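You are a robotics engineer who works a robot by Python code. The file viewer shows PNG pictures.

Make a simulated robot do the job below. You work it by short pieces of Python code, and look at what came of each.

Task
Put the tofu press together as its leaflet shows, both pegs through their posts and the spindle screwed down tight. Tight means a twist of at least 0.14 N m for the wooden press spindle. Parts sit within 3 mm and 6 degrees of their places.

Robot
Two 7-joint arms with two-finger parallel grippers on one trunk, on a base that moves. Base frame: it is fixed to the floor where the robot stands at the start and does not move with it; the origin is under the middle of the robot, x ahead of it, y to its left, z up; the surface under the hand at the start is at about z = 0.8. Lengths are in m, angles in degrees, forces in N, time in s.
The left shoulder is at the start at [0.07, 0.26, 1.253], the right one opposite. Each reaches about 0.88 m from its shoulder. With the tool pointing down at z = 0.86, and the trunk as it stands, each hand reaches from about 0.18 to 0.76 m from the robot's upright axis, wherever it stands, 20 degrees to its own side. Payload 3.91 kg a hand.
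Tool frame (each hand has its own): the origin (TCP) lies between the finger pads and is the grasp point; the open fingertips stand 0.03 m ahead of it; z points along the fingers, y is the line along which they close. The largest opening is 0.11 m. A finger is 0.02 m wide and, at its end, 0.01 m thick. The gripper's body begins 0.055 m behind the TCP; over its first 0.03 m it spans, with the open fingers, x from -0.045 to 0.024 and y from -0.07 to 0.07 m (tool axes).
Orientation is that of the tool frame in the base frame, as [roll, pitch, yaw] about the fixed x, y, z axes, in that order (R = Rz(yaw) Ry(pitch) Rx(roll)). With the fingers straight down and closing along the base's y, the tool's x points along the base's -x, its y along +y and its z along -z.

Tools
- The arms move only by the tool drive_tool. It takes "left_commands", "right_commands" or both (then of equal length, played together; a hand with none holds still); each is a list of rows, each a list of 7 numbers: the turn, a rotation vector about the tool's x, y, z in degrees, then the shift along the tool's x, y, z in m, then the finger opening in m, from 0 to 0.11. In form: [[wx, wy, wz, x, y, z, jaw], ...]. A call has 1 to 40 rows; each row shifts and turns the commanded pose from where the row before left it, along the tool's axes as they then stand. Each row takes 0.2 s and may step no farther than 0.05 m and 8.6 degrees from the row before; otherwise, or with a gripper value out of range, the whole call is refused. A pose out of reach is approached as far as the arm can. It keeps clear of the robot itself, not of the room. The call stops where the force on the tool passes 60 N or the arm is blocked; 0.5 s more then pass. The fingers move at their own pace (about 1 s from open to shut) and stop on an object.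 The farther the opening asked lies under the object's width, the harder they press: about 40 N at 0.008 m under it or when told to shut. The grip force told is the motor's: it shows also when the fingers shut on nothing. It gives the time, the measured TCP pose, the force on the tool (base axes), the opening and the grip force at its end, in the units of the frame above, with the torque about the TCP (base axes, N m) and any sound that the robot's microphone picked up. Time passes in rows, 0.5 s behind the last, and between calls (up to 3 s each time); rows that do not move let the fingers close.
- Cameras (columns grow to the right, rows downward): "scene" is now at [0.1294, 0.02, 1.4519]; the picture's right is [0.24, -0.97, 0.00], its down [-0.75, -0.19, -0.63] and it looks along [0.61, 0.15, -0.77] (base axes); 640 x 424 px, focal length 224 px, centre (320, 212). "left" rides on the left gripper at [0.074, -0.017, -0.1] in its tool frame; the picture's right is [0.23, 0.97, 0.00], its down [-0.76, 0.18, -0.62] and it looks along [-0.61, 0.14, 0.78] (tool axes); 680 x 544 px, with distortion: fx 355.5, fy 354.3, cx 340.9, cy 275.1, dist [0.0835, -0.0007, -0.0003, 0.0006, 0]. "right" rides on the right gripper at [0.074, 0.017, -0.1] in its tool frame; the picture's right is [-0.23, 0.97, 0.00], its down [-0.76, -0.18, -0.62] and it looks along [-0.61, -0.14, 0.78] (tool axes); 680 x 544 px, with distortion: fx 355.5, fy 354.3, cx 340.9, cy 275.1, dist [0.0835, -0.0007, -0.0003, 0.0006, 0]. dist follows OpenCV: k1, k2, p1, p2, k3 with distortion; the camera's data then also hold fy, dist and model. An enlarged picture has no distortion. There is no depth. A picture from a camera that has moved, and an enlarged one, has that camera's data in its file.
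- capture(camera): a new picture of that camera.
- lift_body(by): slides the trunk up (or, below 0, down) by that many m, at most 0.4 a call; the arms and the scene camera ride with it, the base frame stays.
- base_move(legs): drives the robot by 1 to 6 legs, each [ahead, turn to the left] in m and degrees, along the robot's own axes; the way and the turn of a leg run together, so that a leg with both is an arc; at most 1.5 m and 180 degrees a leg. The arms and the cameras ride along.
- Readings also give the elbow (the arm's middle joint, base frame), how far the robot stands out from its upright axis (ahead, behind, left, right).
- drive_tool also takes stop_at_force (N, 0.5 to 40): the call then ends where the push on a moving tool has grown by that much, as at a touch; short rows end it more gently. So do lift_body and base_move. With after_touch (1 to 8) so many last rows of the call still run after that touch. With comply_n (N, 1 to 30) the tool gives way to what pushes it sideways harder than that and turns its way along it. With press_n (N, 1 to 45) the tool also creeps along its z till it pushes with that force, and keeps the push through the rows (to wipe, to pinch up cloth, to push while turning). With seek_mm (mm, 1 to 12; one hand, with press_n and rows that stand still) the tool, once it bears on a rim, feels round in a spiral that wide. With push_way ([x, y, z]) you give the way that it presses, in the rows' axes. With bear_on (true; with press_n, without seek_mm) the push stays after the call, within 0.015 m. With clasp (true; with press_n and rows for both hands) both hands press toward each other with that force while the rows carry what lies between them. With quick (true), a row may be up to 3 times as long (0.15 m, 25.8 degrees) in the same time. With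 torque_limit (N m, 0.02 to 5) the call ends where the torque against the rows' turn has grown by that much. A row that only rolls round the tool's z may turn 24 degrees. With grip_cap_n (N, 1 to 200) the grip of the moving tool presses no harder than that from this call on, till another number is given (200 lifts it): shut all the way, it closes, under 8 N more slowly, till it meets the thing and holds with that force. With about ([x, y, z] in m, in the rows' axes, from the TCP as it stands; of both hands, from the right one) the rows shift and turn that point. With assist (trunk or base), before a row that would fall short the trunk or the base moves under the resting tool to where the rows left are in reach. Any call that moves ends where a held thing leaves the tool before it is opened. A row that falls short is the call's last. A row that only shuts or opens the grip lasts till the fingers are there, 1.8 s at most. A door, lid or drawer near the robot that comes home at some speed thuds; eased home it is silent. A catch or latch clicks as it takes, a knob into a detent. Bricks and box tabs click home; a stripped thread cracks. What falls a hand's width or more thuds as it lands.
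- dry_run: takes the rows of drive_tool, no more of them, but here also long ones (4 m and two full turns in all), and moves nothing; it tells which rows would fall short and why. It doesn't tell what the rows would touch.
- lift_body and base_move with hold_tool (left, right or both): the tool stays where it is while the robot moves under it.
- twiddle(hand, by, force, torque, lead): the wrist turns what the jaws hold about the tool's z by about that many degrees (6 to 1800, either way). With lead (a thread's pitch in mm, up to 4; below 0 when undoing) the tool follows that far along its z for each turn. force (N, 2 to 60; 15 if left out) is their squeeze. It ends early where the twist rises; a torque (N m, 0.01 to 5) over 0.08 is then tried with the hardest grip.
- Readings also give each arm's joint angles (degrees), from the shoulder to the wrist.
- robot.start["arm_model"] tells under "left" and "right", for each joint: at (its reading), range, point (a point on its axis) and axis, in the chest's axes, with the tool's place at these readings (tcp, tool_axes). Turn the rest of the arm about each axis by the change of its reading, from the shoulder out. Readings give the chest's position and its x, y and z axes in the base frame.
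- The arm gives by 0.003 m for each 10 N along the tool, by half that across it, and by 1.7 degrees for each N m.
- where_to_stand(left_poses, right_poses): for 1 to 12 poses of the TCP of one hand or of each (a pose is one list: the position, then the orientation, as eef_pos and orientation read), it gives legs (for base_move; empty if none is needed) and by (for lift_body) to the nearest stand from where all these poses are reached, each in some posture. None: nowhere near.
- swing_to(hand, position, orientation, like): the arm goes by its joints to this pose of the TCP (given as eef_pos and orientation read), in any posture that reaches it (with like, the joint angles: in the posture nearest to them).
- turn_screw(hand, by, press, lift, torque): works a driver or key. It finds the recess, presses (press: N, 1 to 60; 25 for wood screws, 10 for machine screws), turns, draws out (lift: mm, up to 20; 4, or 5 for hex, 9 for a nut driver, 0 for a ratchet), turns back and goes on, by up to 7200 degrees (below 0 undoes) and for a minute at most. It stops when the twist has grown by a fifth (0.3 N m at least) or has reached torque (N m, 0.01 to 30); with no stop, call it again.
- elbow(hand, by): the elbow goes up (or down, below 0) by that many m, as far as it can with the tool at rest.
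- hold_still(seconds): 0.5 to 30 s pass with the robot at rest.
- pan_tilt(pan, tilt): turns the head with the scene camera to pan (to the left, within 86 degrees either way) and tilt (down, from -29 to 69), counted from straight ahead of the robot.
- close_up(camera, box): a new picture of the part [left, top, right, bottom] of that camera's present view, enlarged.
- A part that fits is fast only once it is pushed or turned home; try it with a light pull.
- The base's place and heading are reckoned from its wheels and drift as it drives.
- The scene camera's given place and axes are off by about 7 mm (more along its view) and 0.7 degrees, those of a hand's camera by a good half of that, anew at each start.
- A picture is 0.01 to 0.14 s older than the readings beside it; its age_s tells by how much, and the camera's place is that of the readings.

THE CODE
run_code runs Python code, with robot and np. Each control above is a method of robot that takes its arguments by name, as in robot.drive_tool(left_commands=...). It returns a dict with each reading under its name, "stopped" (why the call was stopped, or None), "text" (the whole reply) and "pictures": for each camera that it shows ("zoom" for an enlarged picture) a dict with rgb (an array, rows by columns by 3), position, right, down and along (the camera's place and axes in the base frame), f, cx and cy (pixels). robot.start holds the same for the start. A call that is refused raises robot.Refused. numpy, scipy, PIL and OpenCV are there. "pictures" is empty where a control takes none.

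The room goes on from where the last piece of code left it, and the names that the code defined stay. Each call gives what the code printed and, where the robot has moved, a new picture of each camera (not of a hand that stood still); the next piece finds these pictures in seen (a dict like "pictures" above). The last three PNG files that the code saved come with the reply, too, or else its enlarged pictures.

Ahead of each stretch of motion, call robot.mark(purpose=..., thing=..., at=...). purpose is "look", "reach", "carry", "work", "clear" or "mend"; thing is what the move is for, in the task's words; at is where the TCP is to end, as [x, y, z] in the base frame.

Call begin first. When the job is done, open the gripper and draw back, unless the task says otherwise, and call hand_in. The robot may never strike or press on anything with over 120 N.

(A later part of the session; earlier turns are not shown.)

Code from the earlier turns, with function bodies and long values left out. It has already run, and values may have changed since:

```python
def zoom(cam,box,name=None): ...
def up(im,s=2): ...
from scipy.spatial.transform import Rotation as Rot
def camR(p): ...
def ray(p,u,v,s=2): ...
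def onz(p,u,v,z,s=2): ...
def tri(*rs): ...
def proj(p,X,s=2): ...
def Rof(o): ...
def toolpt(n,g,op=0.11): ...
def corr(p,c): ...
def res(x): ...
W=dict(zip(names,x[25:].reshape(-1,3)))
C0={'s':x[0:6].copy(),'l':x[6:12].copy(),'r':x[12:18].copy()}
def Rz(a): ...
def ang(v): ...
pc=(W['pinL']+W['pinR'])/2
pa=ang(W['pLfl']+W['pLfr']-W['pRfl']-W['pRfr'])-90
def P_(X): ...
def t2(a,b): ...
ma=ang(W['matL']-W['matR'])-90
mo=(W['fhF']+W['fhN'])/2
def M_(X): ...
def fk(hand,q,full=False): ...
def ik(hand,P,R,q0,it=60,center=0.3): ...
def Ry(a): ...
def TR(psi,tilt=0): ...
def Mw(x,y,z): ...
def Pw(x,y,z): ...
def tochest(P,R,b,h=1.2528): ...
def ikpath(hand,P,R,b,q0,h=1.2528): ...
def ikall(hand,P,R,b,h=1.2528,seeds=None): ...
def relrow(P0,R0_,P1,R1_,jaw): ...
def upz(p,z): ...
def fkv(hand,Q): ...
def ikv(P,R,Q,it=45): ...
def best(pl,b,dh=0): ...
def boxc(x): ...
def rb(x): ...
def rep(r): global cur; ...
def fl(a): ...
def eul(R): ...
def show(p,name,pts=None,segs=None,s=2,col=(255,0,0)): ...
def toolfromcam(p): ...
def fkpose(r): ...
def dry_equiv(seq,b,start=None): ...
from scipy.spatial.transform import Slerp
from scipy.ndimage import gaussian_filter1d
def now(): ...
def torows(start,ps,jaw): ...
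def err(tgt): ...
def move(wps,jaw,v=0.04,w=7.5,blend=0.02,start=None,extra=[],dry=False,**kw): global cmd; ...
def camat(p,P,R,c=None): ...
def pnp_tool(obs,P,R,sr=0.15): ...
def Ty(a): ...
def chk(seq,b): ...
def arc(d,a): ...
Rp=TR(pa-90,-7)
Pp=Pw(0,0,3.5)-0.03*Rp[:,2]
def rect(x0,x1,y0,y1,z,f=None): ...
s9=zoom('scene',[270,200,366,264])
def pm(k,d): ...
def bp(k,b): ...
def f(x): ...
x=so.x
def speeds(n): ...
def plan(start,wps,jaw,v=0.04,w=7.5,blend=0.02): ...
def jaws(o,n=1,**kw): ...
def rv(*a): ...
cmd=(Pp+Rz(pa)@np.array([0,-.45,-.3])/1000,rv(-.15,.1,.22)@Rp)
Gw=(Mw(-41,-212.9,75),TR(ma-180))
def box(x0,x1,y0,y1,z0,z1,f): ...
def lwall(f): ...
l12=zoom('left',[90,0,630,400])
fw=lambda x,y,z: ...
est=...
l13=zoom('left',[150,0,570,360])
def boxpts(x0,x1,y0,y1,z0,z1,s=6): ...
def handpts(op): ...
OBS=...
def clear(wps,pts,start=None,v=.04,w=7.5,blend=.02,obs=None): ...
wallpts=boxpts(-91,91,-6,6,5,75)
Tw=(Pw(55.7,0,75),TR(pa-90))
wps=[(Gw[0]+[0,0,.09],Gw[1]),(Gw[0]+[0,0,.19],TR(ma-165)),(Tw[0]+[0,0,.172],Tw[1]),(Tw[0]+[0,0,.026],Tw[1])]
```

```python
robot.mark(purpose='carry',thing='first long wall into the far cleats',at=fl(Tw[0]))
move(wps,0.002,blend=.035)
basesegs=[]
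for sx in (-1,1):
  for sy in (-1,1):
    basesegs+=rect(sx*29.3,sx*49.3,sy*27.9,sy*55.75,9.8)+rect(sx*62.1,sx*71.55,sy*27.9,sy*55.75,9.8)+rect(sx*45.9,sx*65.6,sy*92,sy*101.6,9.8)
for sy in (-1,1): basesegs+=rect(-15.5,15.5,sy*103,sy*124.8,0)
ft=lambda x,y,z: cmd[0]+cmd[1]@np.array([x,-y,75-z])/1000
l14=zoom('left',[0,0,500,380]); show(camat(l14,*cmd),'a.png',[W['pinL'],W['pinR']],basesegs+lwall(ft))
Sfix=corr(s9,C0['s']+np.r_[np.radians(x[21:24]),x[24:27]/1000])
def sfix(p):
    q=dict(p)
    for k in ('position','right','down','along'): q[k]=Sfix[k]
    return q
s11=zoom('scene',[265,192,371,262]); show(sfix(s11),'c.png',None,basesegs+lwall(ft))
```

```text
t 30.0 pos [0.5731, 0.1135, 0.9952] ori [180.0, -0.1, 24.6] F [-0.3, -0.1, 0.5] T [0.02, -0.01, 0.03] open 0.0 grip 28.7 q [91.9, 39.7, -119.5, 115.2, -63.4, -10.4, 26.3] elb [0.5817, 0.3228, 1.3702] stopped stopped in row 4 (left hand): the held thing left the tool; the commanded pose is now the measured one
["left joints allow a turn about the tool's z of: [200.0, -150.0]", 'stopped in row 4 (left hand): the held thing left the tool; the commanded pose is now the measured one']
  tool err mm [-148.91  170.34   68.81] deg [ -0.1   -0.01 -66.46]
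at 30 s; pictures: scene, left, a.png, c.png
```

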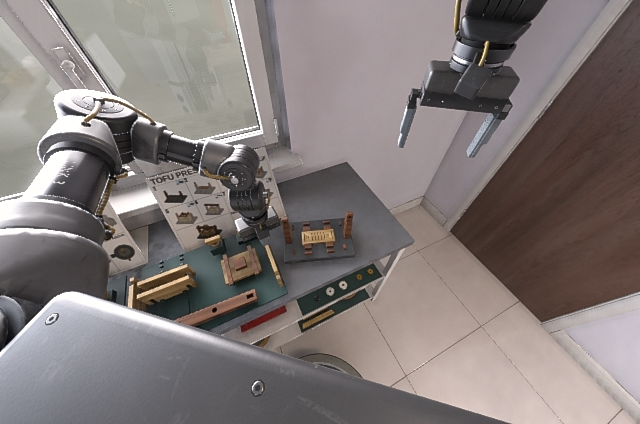

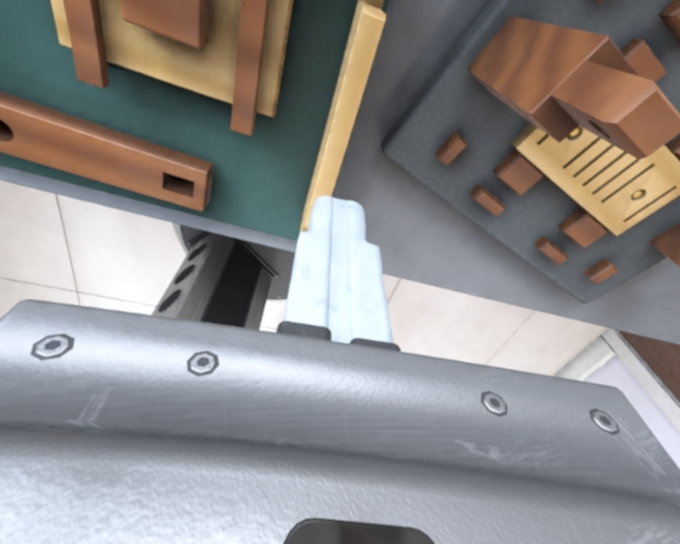

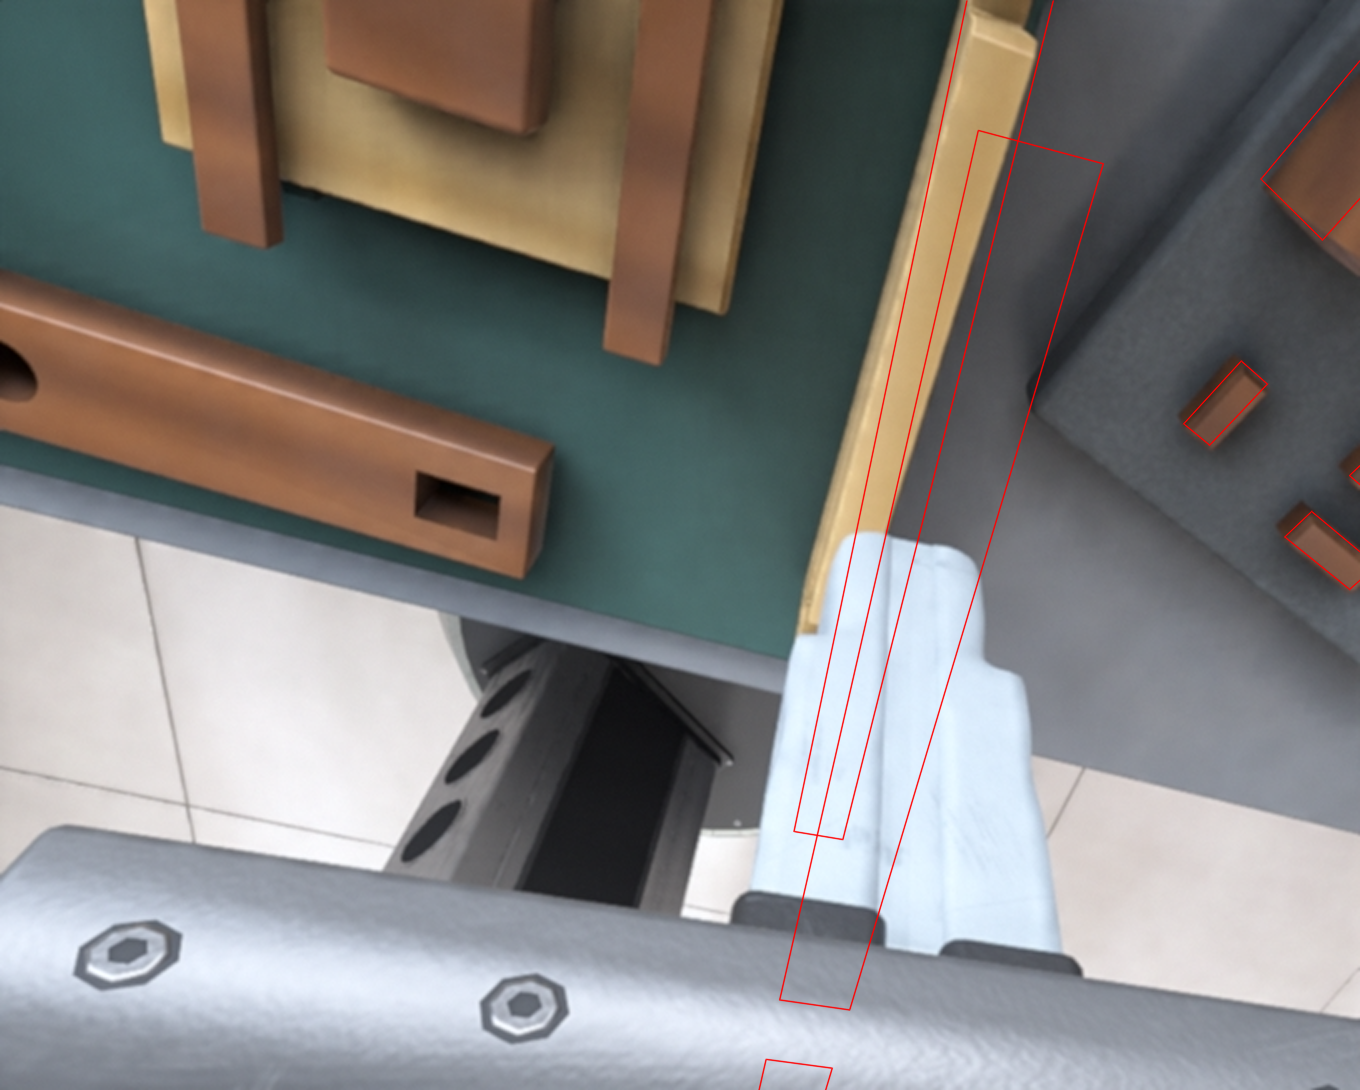

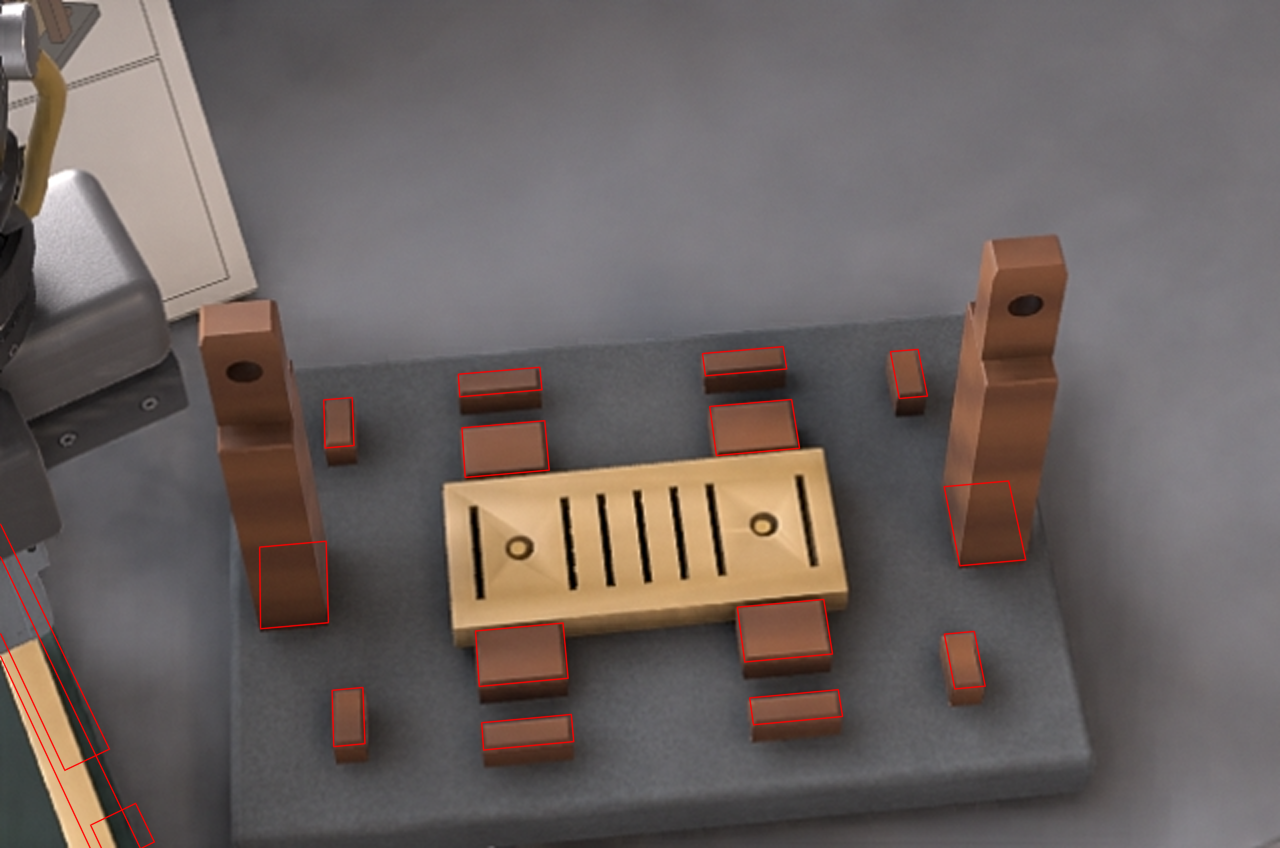

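```python
l15=zoom('left',[220,0,520,250]); 
est=pnp_tool([(l14,W['batRN2'],(603,349)),(l14,W['batRN1'],(659,365)),(l14,W['batLN2'],(201,232)),(l14,W['batLN1'],(267,250)),(l14,W['pLfl'],(1260,181)),(l14,Pw(-65.6,101.6,9.8),(1186,424)),(l14,Pw(-45.9,92,9.8),(1269,385))],*cmd)
show(camat(l15,*est),'a.png',None,lwall(fw))
s12=zoom('scene',[225,230,321,294]); show(sfix(s12),'c.png',list(W.values()),lwall(fw))
```

```text
pnp d mm [0.49 1.46 0.99] deg [-0.08 -0.05 -0.27] rms 1.33
at 30 s; pictures: a.png, c.png
```

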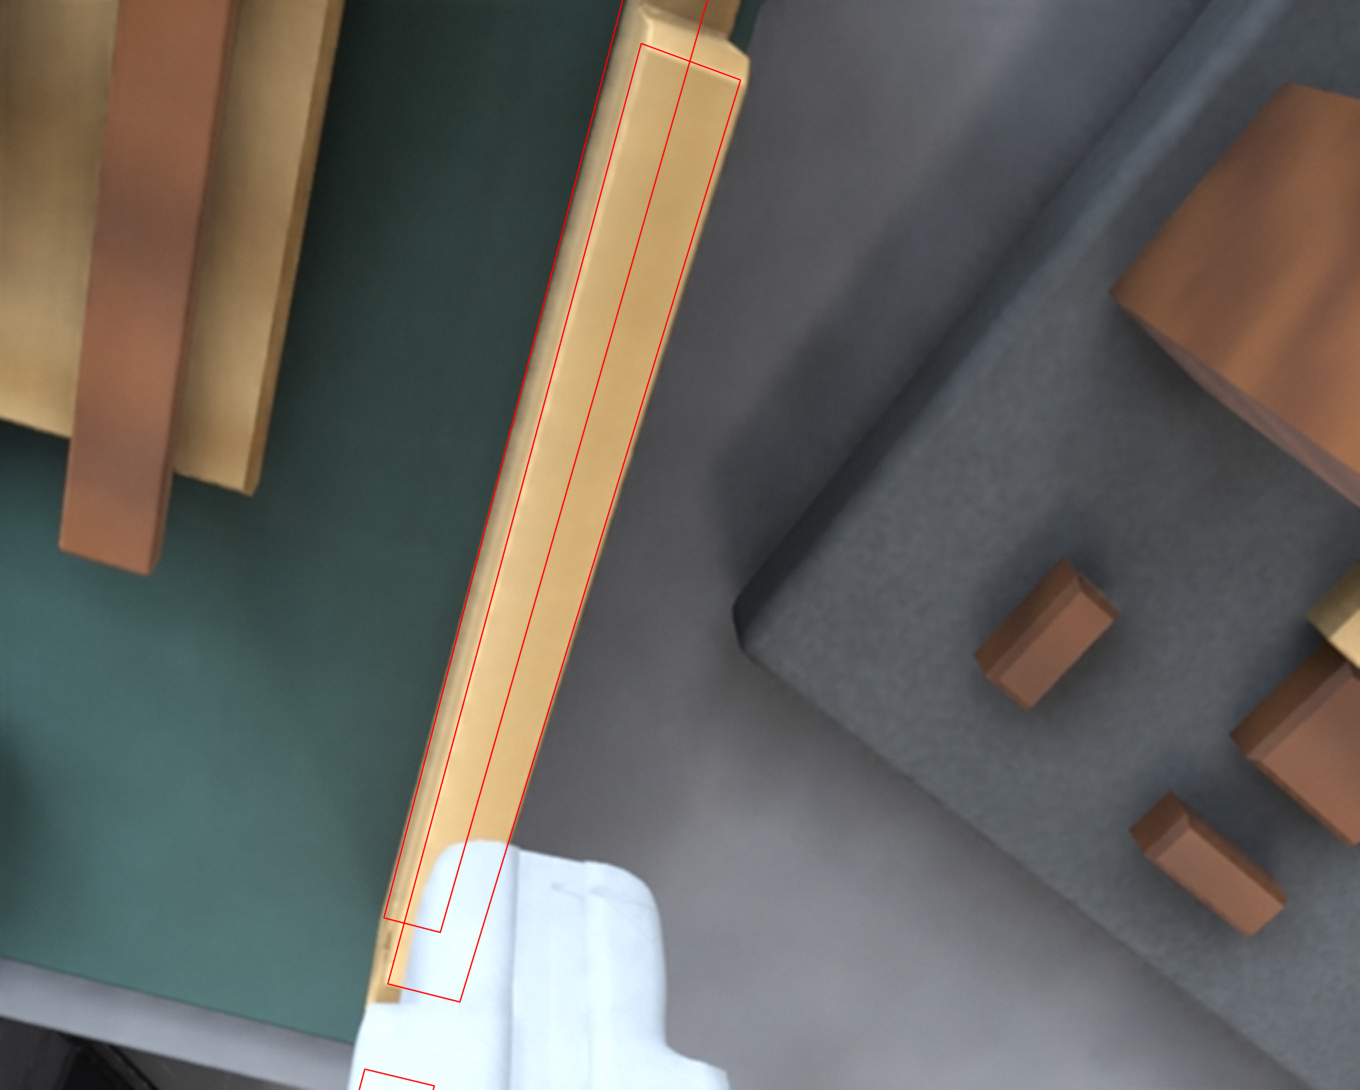

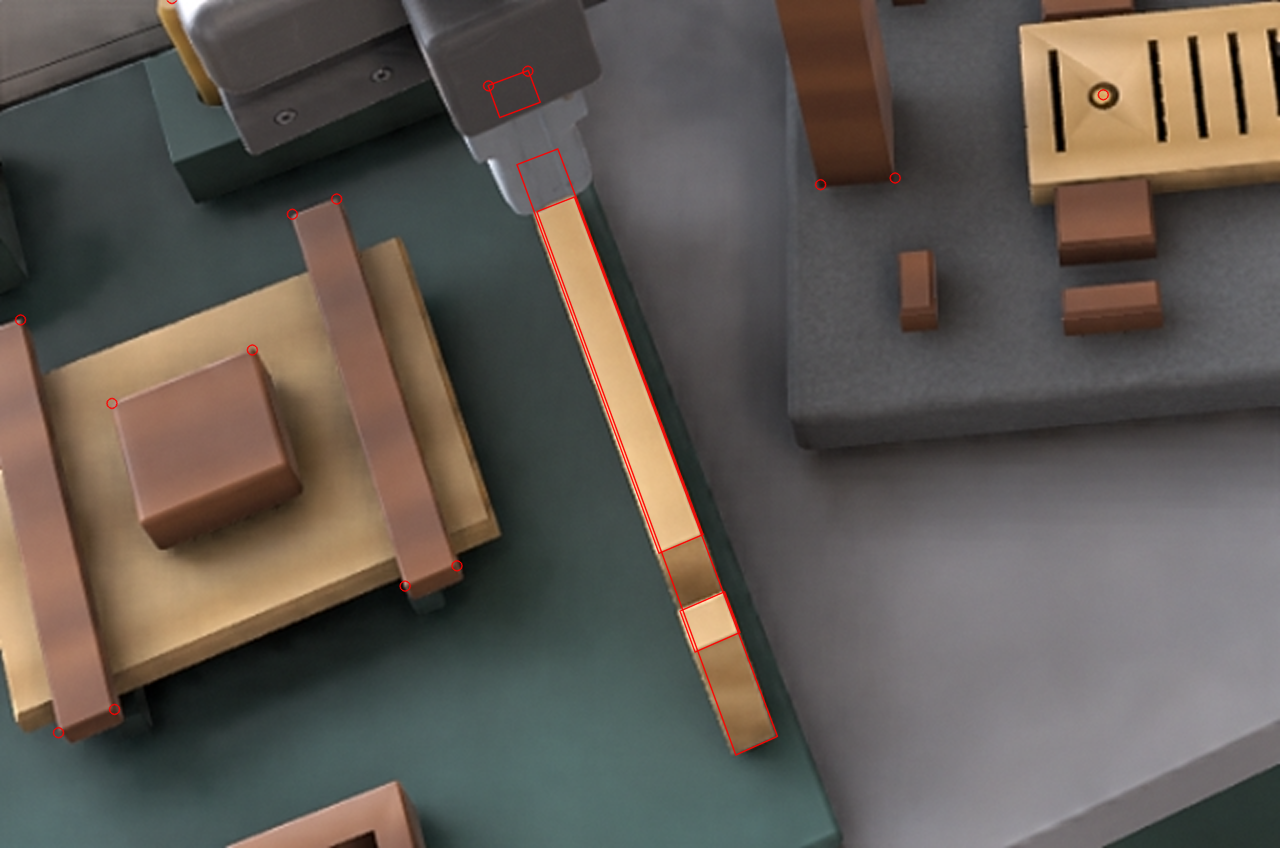

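```python
robot.mark(purpose='mend',thing='first long wall',at=fl(Gw[0]))
r=move([(Gw[0]+[0,0,.04],Gw[1]),Gw],0.028,v=0.015,start=est)
jaws(0.0,2)
l13=zoom('left',[150,0,570,360]); show(camat(l13,*cmd),'a.png',list(W.values()),lwall(fw))
```

```text
t 32.8 pos [0.5733, 0.1149, 0.8805] ori [-180.0, -0.1, 21.0] F [0.1, 0.7, 0.6] T [0.02, 0.0, -0.04] open 0.0281 grip 0.1 q [78.1, 35.8, -122.8, 100.7, -52.1, -16.6, 12.3] elb [0.5768, 0.3021, 1.2922] stopped None
["left joints allow a turn about the tool's z of: [190.0, -170.0]"]
  tool err mm [-0.3  -1.28 -1.02] deg [-0.03 -0.13  0.47]
t 33.5 pos [0.5753, 0.1148, 0.8819] ori [-180.0, -0.1, 21.0] F [-0.1, -0.7, -0.4] T [0.03, -0.03, -0.02] open 0.0113 grip 39.8 q [78.2, 35.8, -122.8, 100.8, -52.2, -16.6, 12.3] elb [0.5781, 0.2996, 1.2918] stopped None
["left joints allow a turn about the tool's z of: [190.0, -170.0]"]
at 34 s; pictures: scene, left, a.png
```

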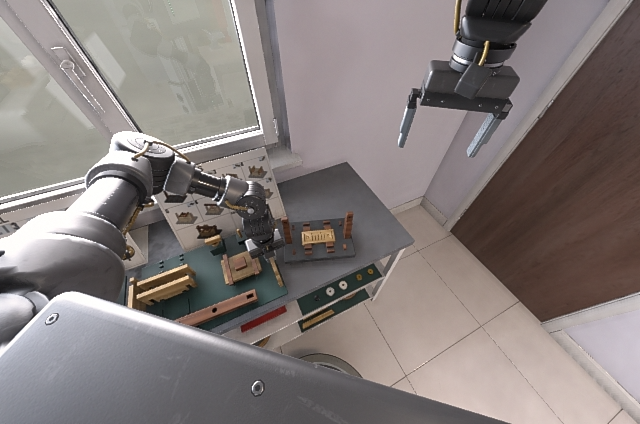

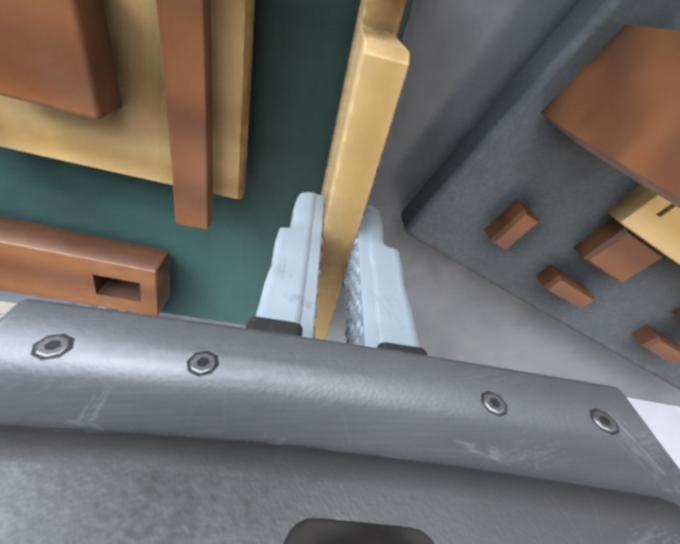

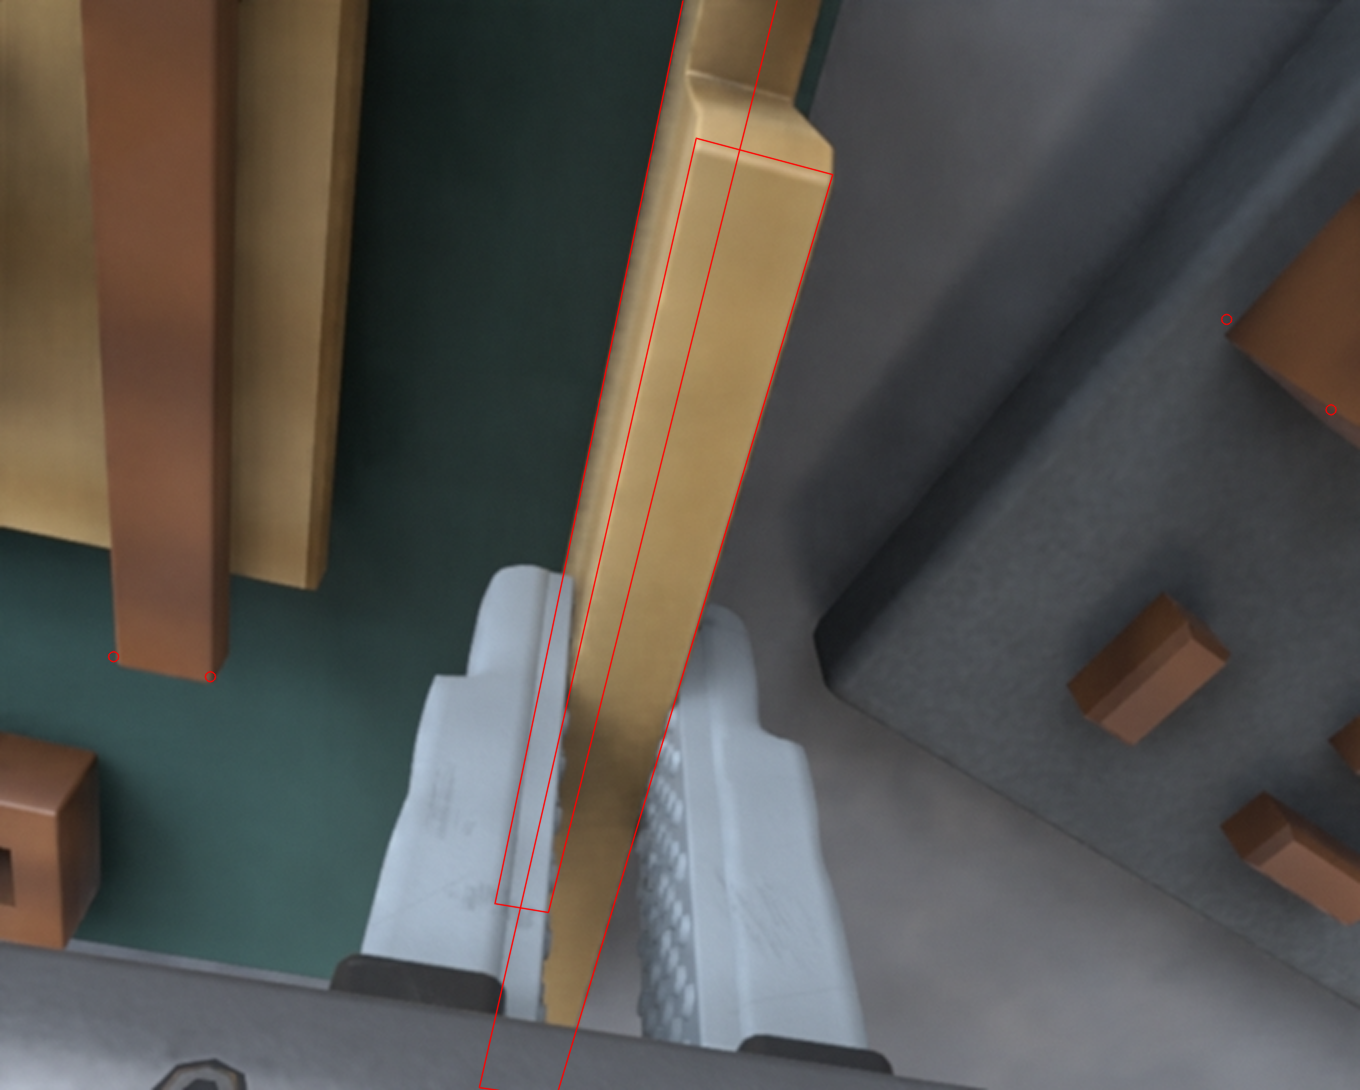

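```python
robot.mark(purpose='carry',thing='first long wall into the far cleats',at=fl(Tw[0]))
est=(cmd[0]+Rz(ma)@np.array([.001,0,-.001]),Rz(.4)@cmd[1])
move(wps,0.0,blend=.035,start=est)
ft=lambda x,y,z: cmd[0]+cmd[1]@np.array([x-.7,-y,74-z])/1000
l14=zoom('left',[0,0,500,380]); show(camat(l14,*cmd),'a.png',[W['pinL'],W['pinR']],basesegs+lwall(ft))
s11=zoom('scene',[265,192,371,262]); show(sfix(s11),'c.png',None,basesegs+lwall(ft))
```

```text
t 37.8 pos [0.722, -0.0599, 0.9259] ori [179.8, -0.2, 90.9] F [0.3, 0.7, 0.2] T [0.0, -0.04, 0.04] open 0.0113 grip 40.0 q [80.7, 4.4, -120.9, 45.6, -60.1, 14.1, 67.6] elb [0.5702, 0.0956, 1.293] stopped None
["left joints allow a turn about the tool's z of: [260.0, -140.0]"]
  tool err mm [-0.9  -2.08 -1.02] deg [ 0.05 -0.13 -0.12]
at 38 s; pictures: scene, left, a.png, c.png
```

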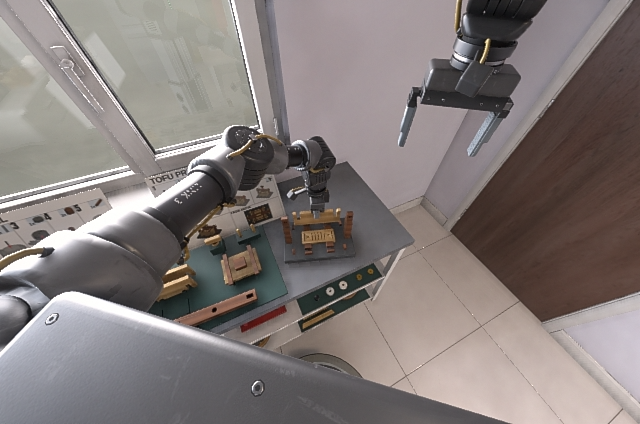

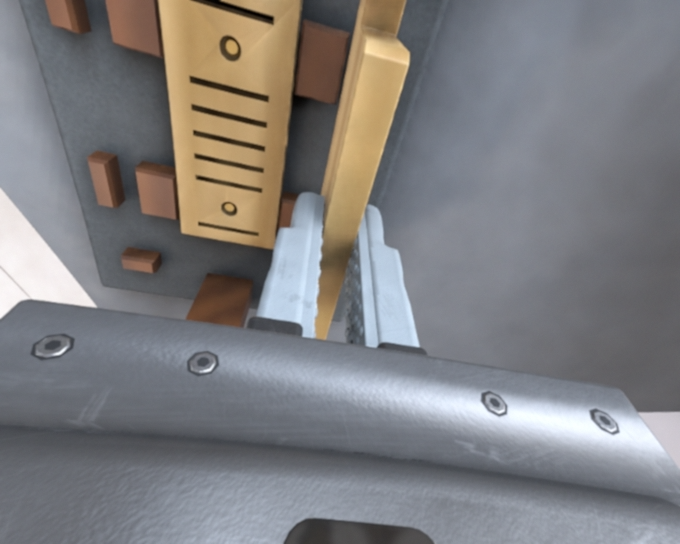

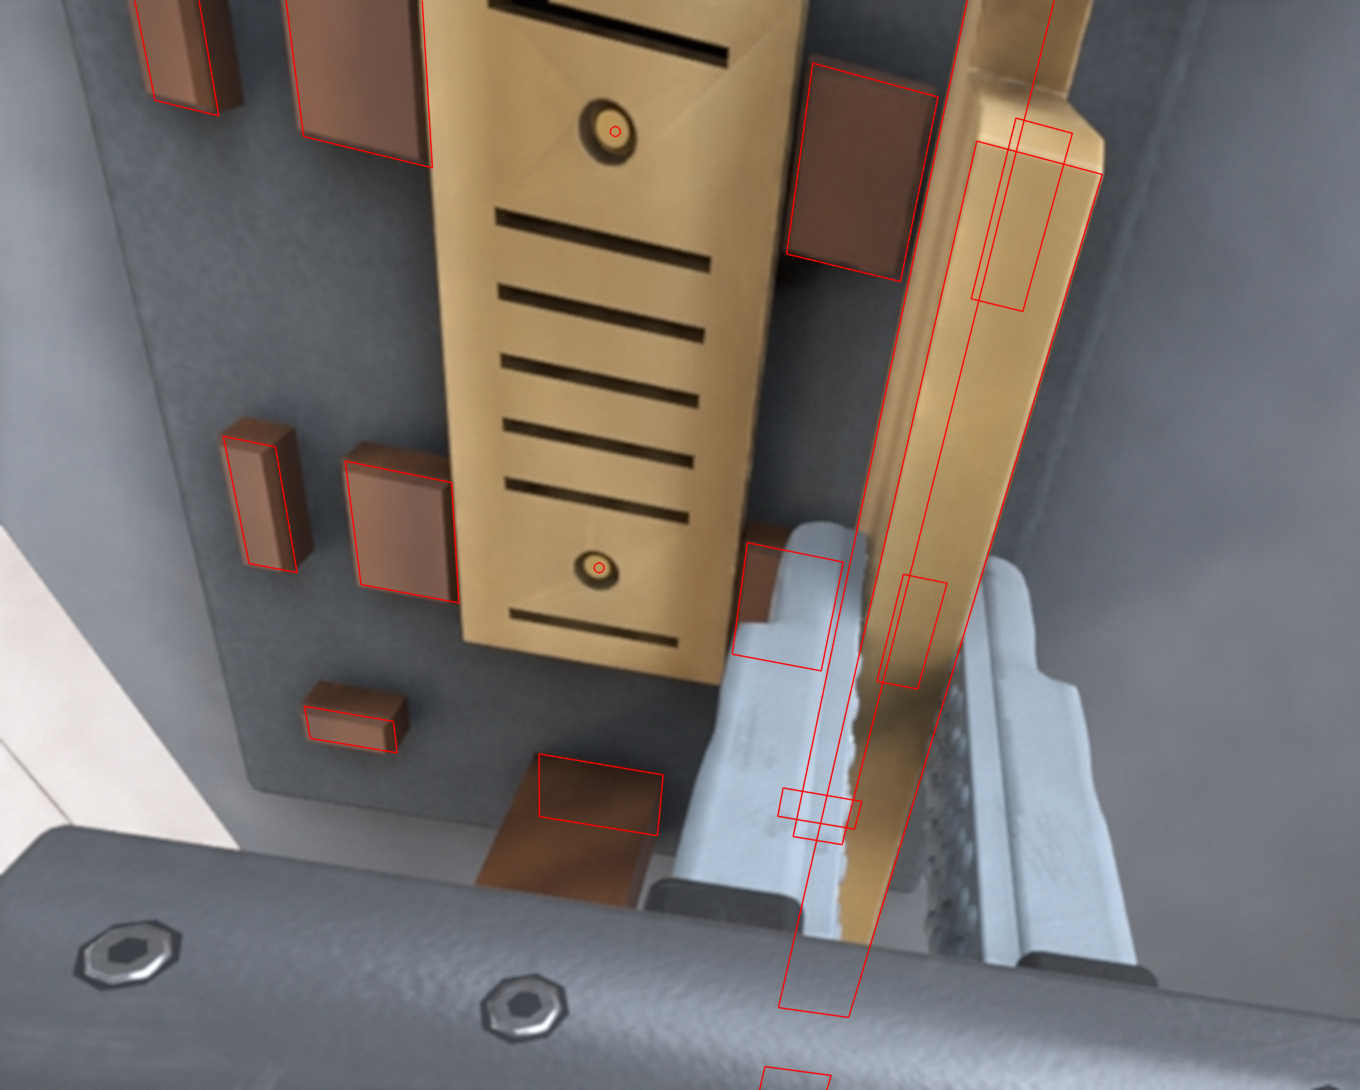

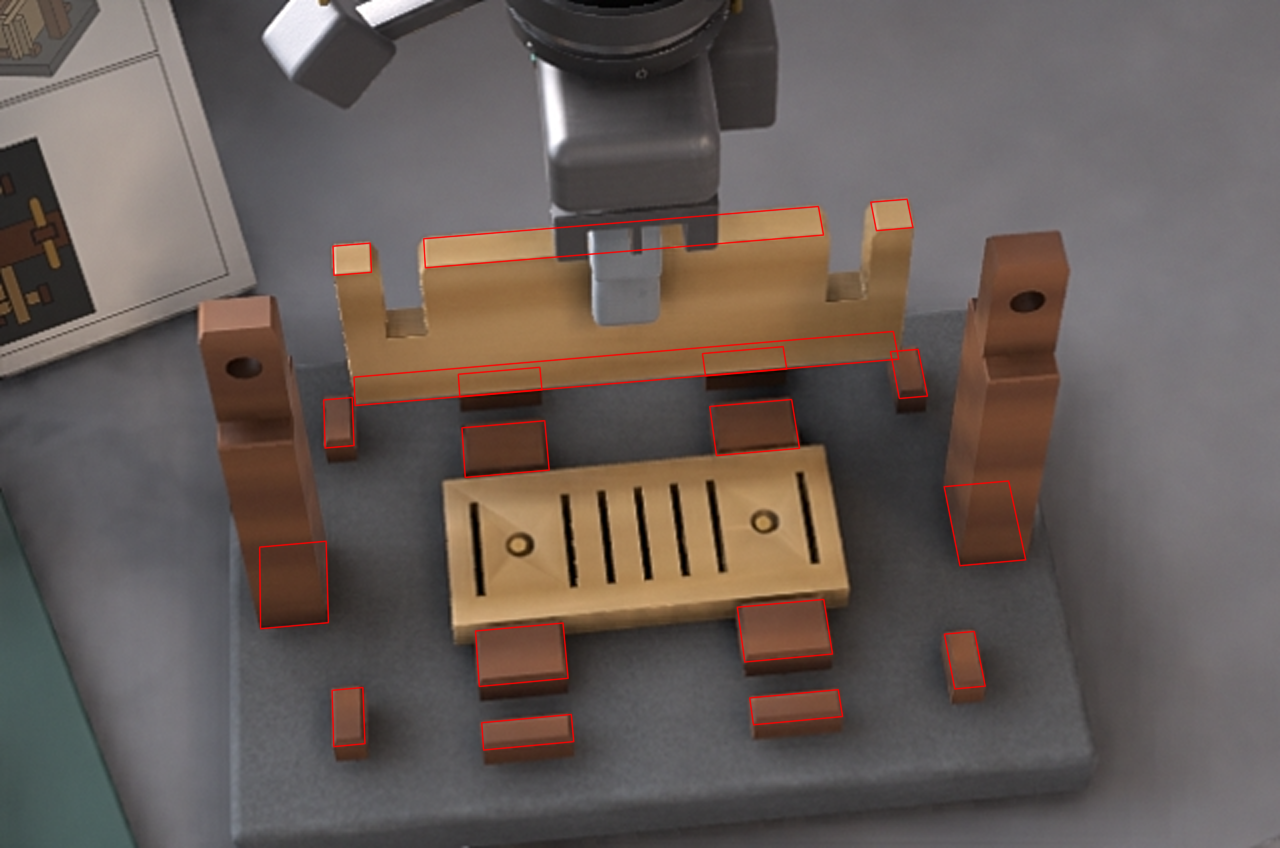

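```python
est=pnp_tool([(l14,Pw(0,39.9,11),(612,129)),(l14,Pw(0,-39.9,11),(597,567)),(l14,Pw(-71.55,-27.9,9.8),(220,434)),(l14,Pw(-49.3,-27.9,9.8),(342,459)),(l14,Pw(29.3,55.75,9.8),(811,56)),(l14,Pw(49.3,55.75,9.8),(939,89)),(l14,Pw(-62.1,27.9,9.8),(215,114)),(l14,Pw(-71.55,27.9,9.8),(148,98)),(l14,Pw(-15.5,-103,0),(536,754))],*cmd)
est=(cmd[0]+Rz(pa)@np.array([.0003,0,-.0008]),cmd[1])
tg=(Pw(55.7,0.6,74-1.5),Tw[1])
r=move([tg],0.0,v=0.0045,start=est,stop_at_force=6)
l14=zoom('left',[0,0,500,380]); show(camat(l14,Pw(55.7,.6,74),Tw[1]),'a.png',[W['pinL'],W['pinR']],basesegs)
s11=zoom('scene',[265,192,371,262]); show(sfix(s11),'c.png',None,basesegs+lwall(lambda x,y,z:Pw(55.7+y,x,z)))
```

```text
pnp d mm [ 0.19 -0.81 -0.86] deg [ 0.01 -0.01 -0.11] rms 1.3
t 39.9 pos [0.7219, -0.0594, 0.8987] ori [179.8, -0.3, 90.9] F [0.2, -0.2, 1.2] T [-0.02, -0.02, 0.0] open 0.0113 grip 39.7 q [77.4, 2.2, -122.7, 39.5, -58.2, 15.6, 65.6] elb [0.5595, 0.081, 1.2729] stopped None
["left joints allow a turn about the tool's z of: [250.0, -140.0]"]
  tool err mm [-0.94 -1.48  0.11] deg [ 0.27 -0.18 -0.08]
at 40 s; pictures: scene, left, a.png, c.png
```

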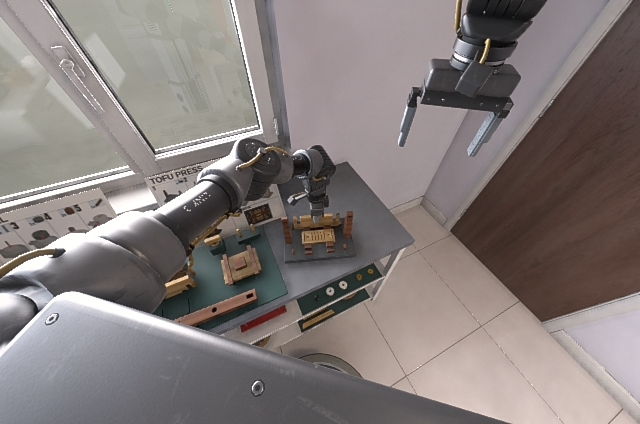

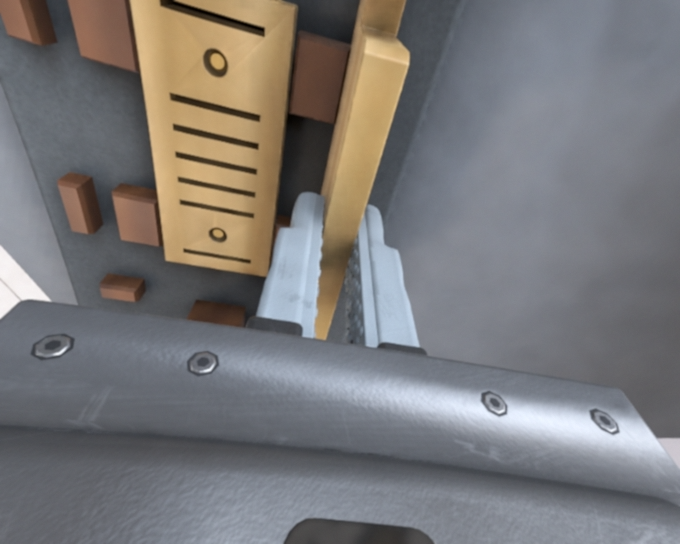

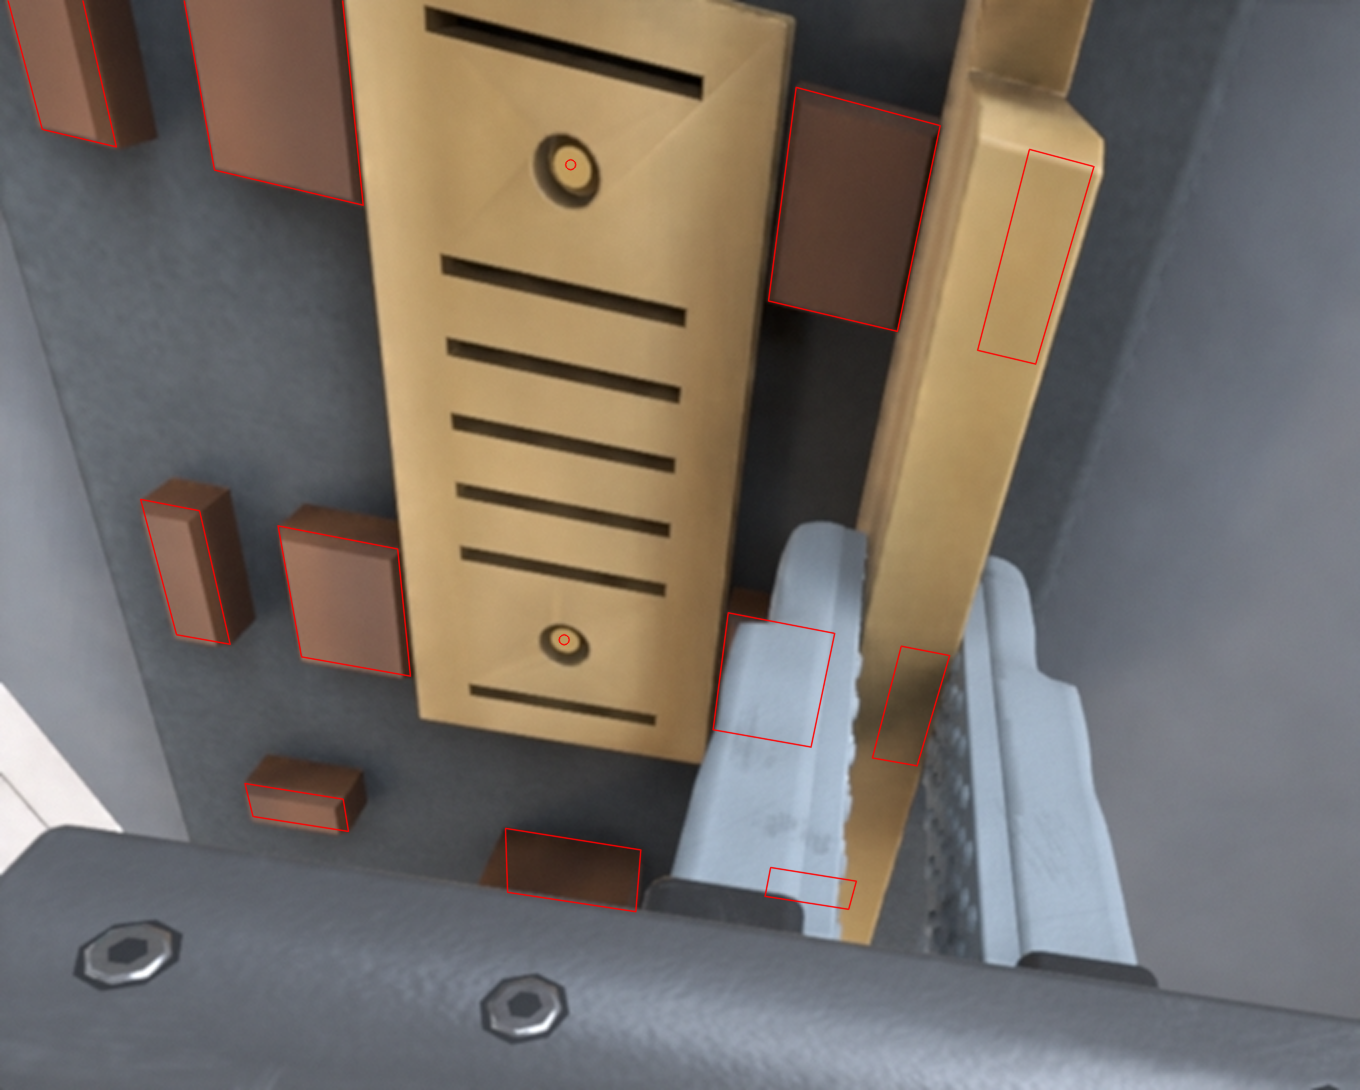

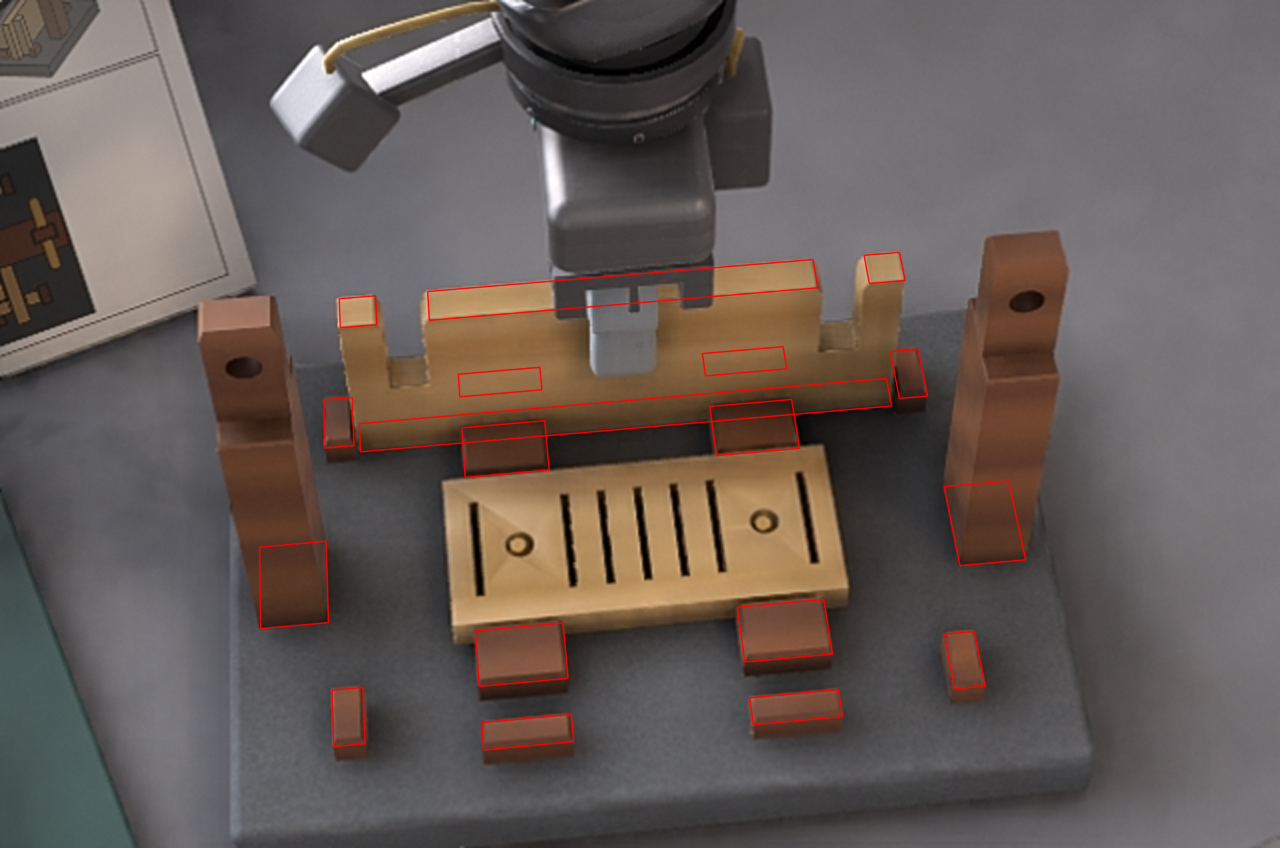

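```python
robot.mark(purpose='clear',thing='first long wall',at=fl(cmd[0]+[0,0,.06]))
jaws(0.028)
fw2=lambda x,y,z: Mw(*(np.array([-13.65,223,0])+Rz(-.49)@np.array([x,y,z])))
Gw2=(fw2(-7.5,0,75),TR(ma-.49-180))
robot.mark(purpose='reach',thing='second long wall',at=fl(Gw2[0]))
wps=[(cmd[0]+[0,0,.06],cmd[1]),(Pw(20,40,200),TR(pa-100)),(Mw(0,50,200),TR(ma-160)),(Gw2[0]+[0,0,.10],Gw2[1]),(Gw2[0]+[0,0,.04],Gw2[1])]
print(clear(wps,handpts(.028),blend=.04))
move(wps,0.028,blend=.04,v=.045)
l12=zoom('left',[90,0,630,400]); show(camat(l12,*cmd),'a.png',list(W.values()),lwall(fw2))
```

```text
t 40.7 pos [0.7193, -0.0591, 0.8976] ori [179.8, -0.3, 90.9] F [0.0, -0.7, 0.6] T [0.02, -0.04, -0.04] open 0.0286 grip 0.0 q [77.3, 2.3, -122.6, 40.0, -58.1, 15.2, 65.8] elb [0.5601, 0.0855, 1.2711] stopped None
["left joints allow a turn about the tool's z of: [250.0, -140.0]"]
{'postL': 62.3, 'postR': 72.6, 'tenL': 19.5, 'tenR': 60.7, 'leaflet': 166.5}
t 45.6 pos [0.4384, 0.5309, 0.9235] ori [180.0, -0.1, 19.8] F [0.4, 0.1, 0.5] T [0.02, 0.05, 0.01] open 0.0286 grip 0.0 q [86.8, 102.3, -132.4, 104.2, -45.2, -9.4, -53.5] elb [0.2809, 0.5834, 1.3565] stopped None
["left joints allow a turn about the tool's z of: [120.0, -230.0]"]
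  tool err mm [-0.38  0.38  1.52] deg [-0.09 -0.04 -0.23]
at 46 s; pictures: scene, left, a.png
```

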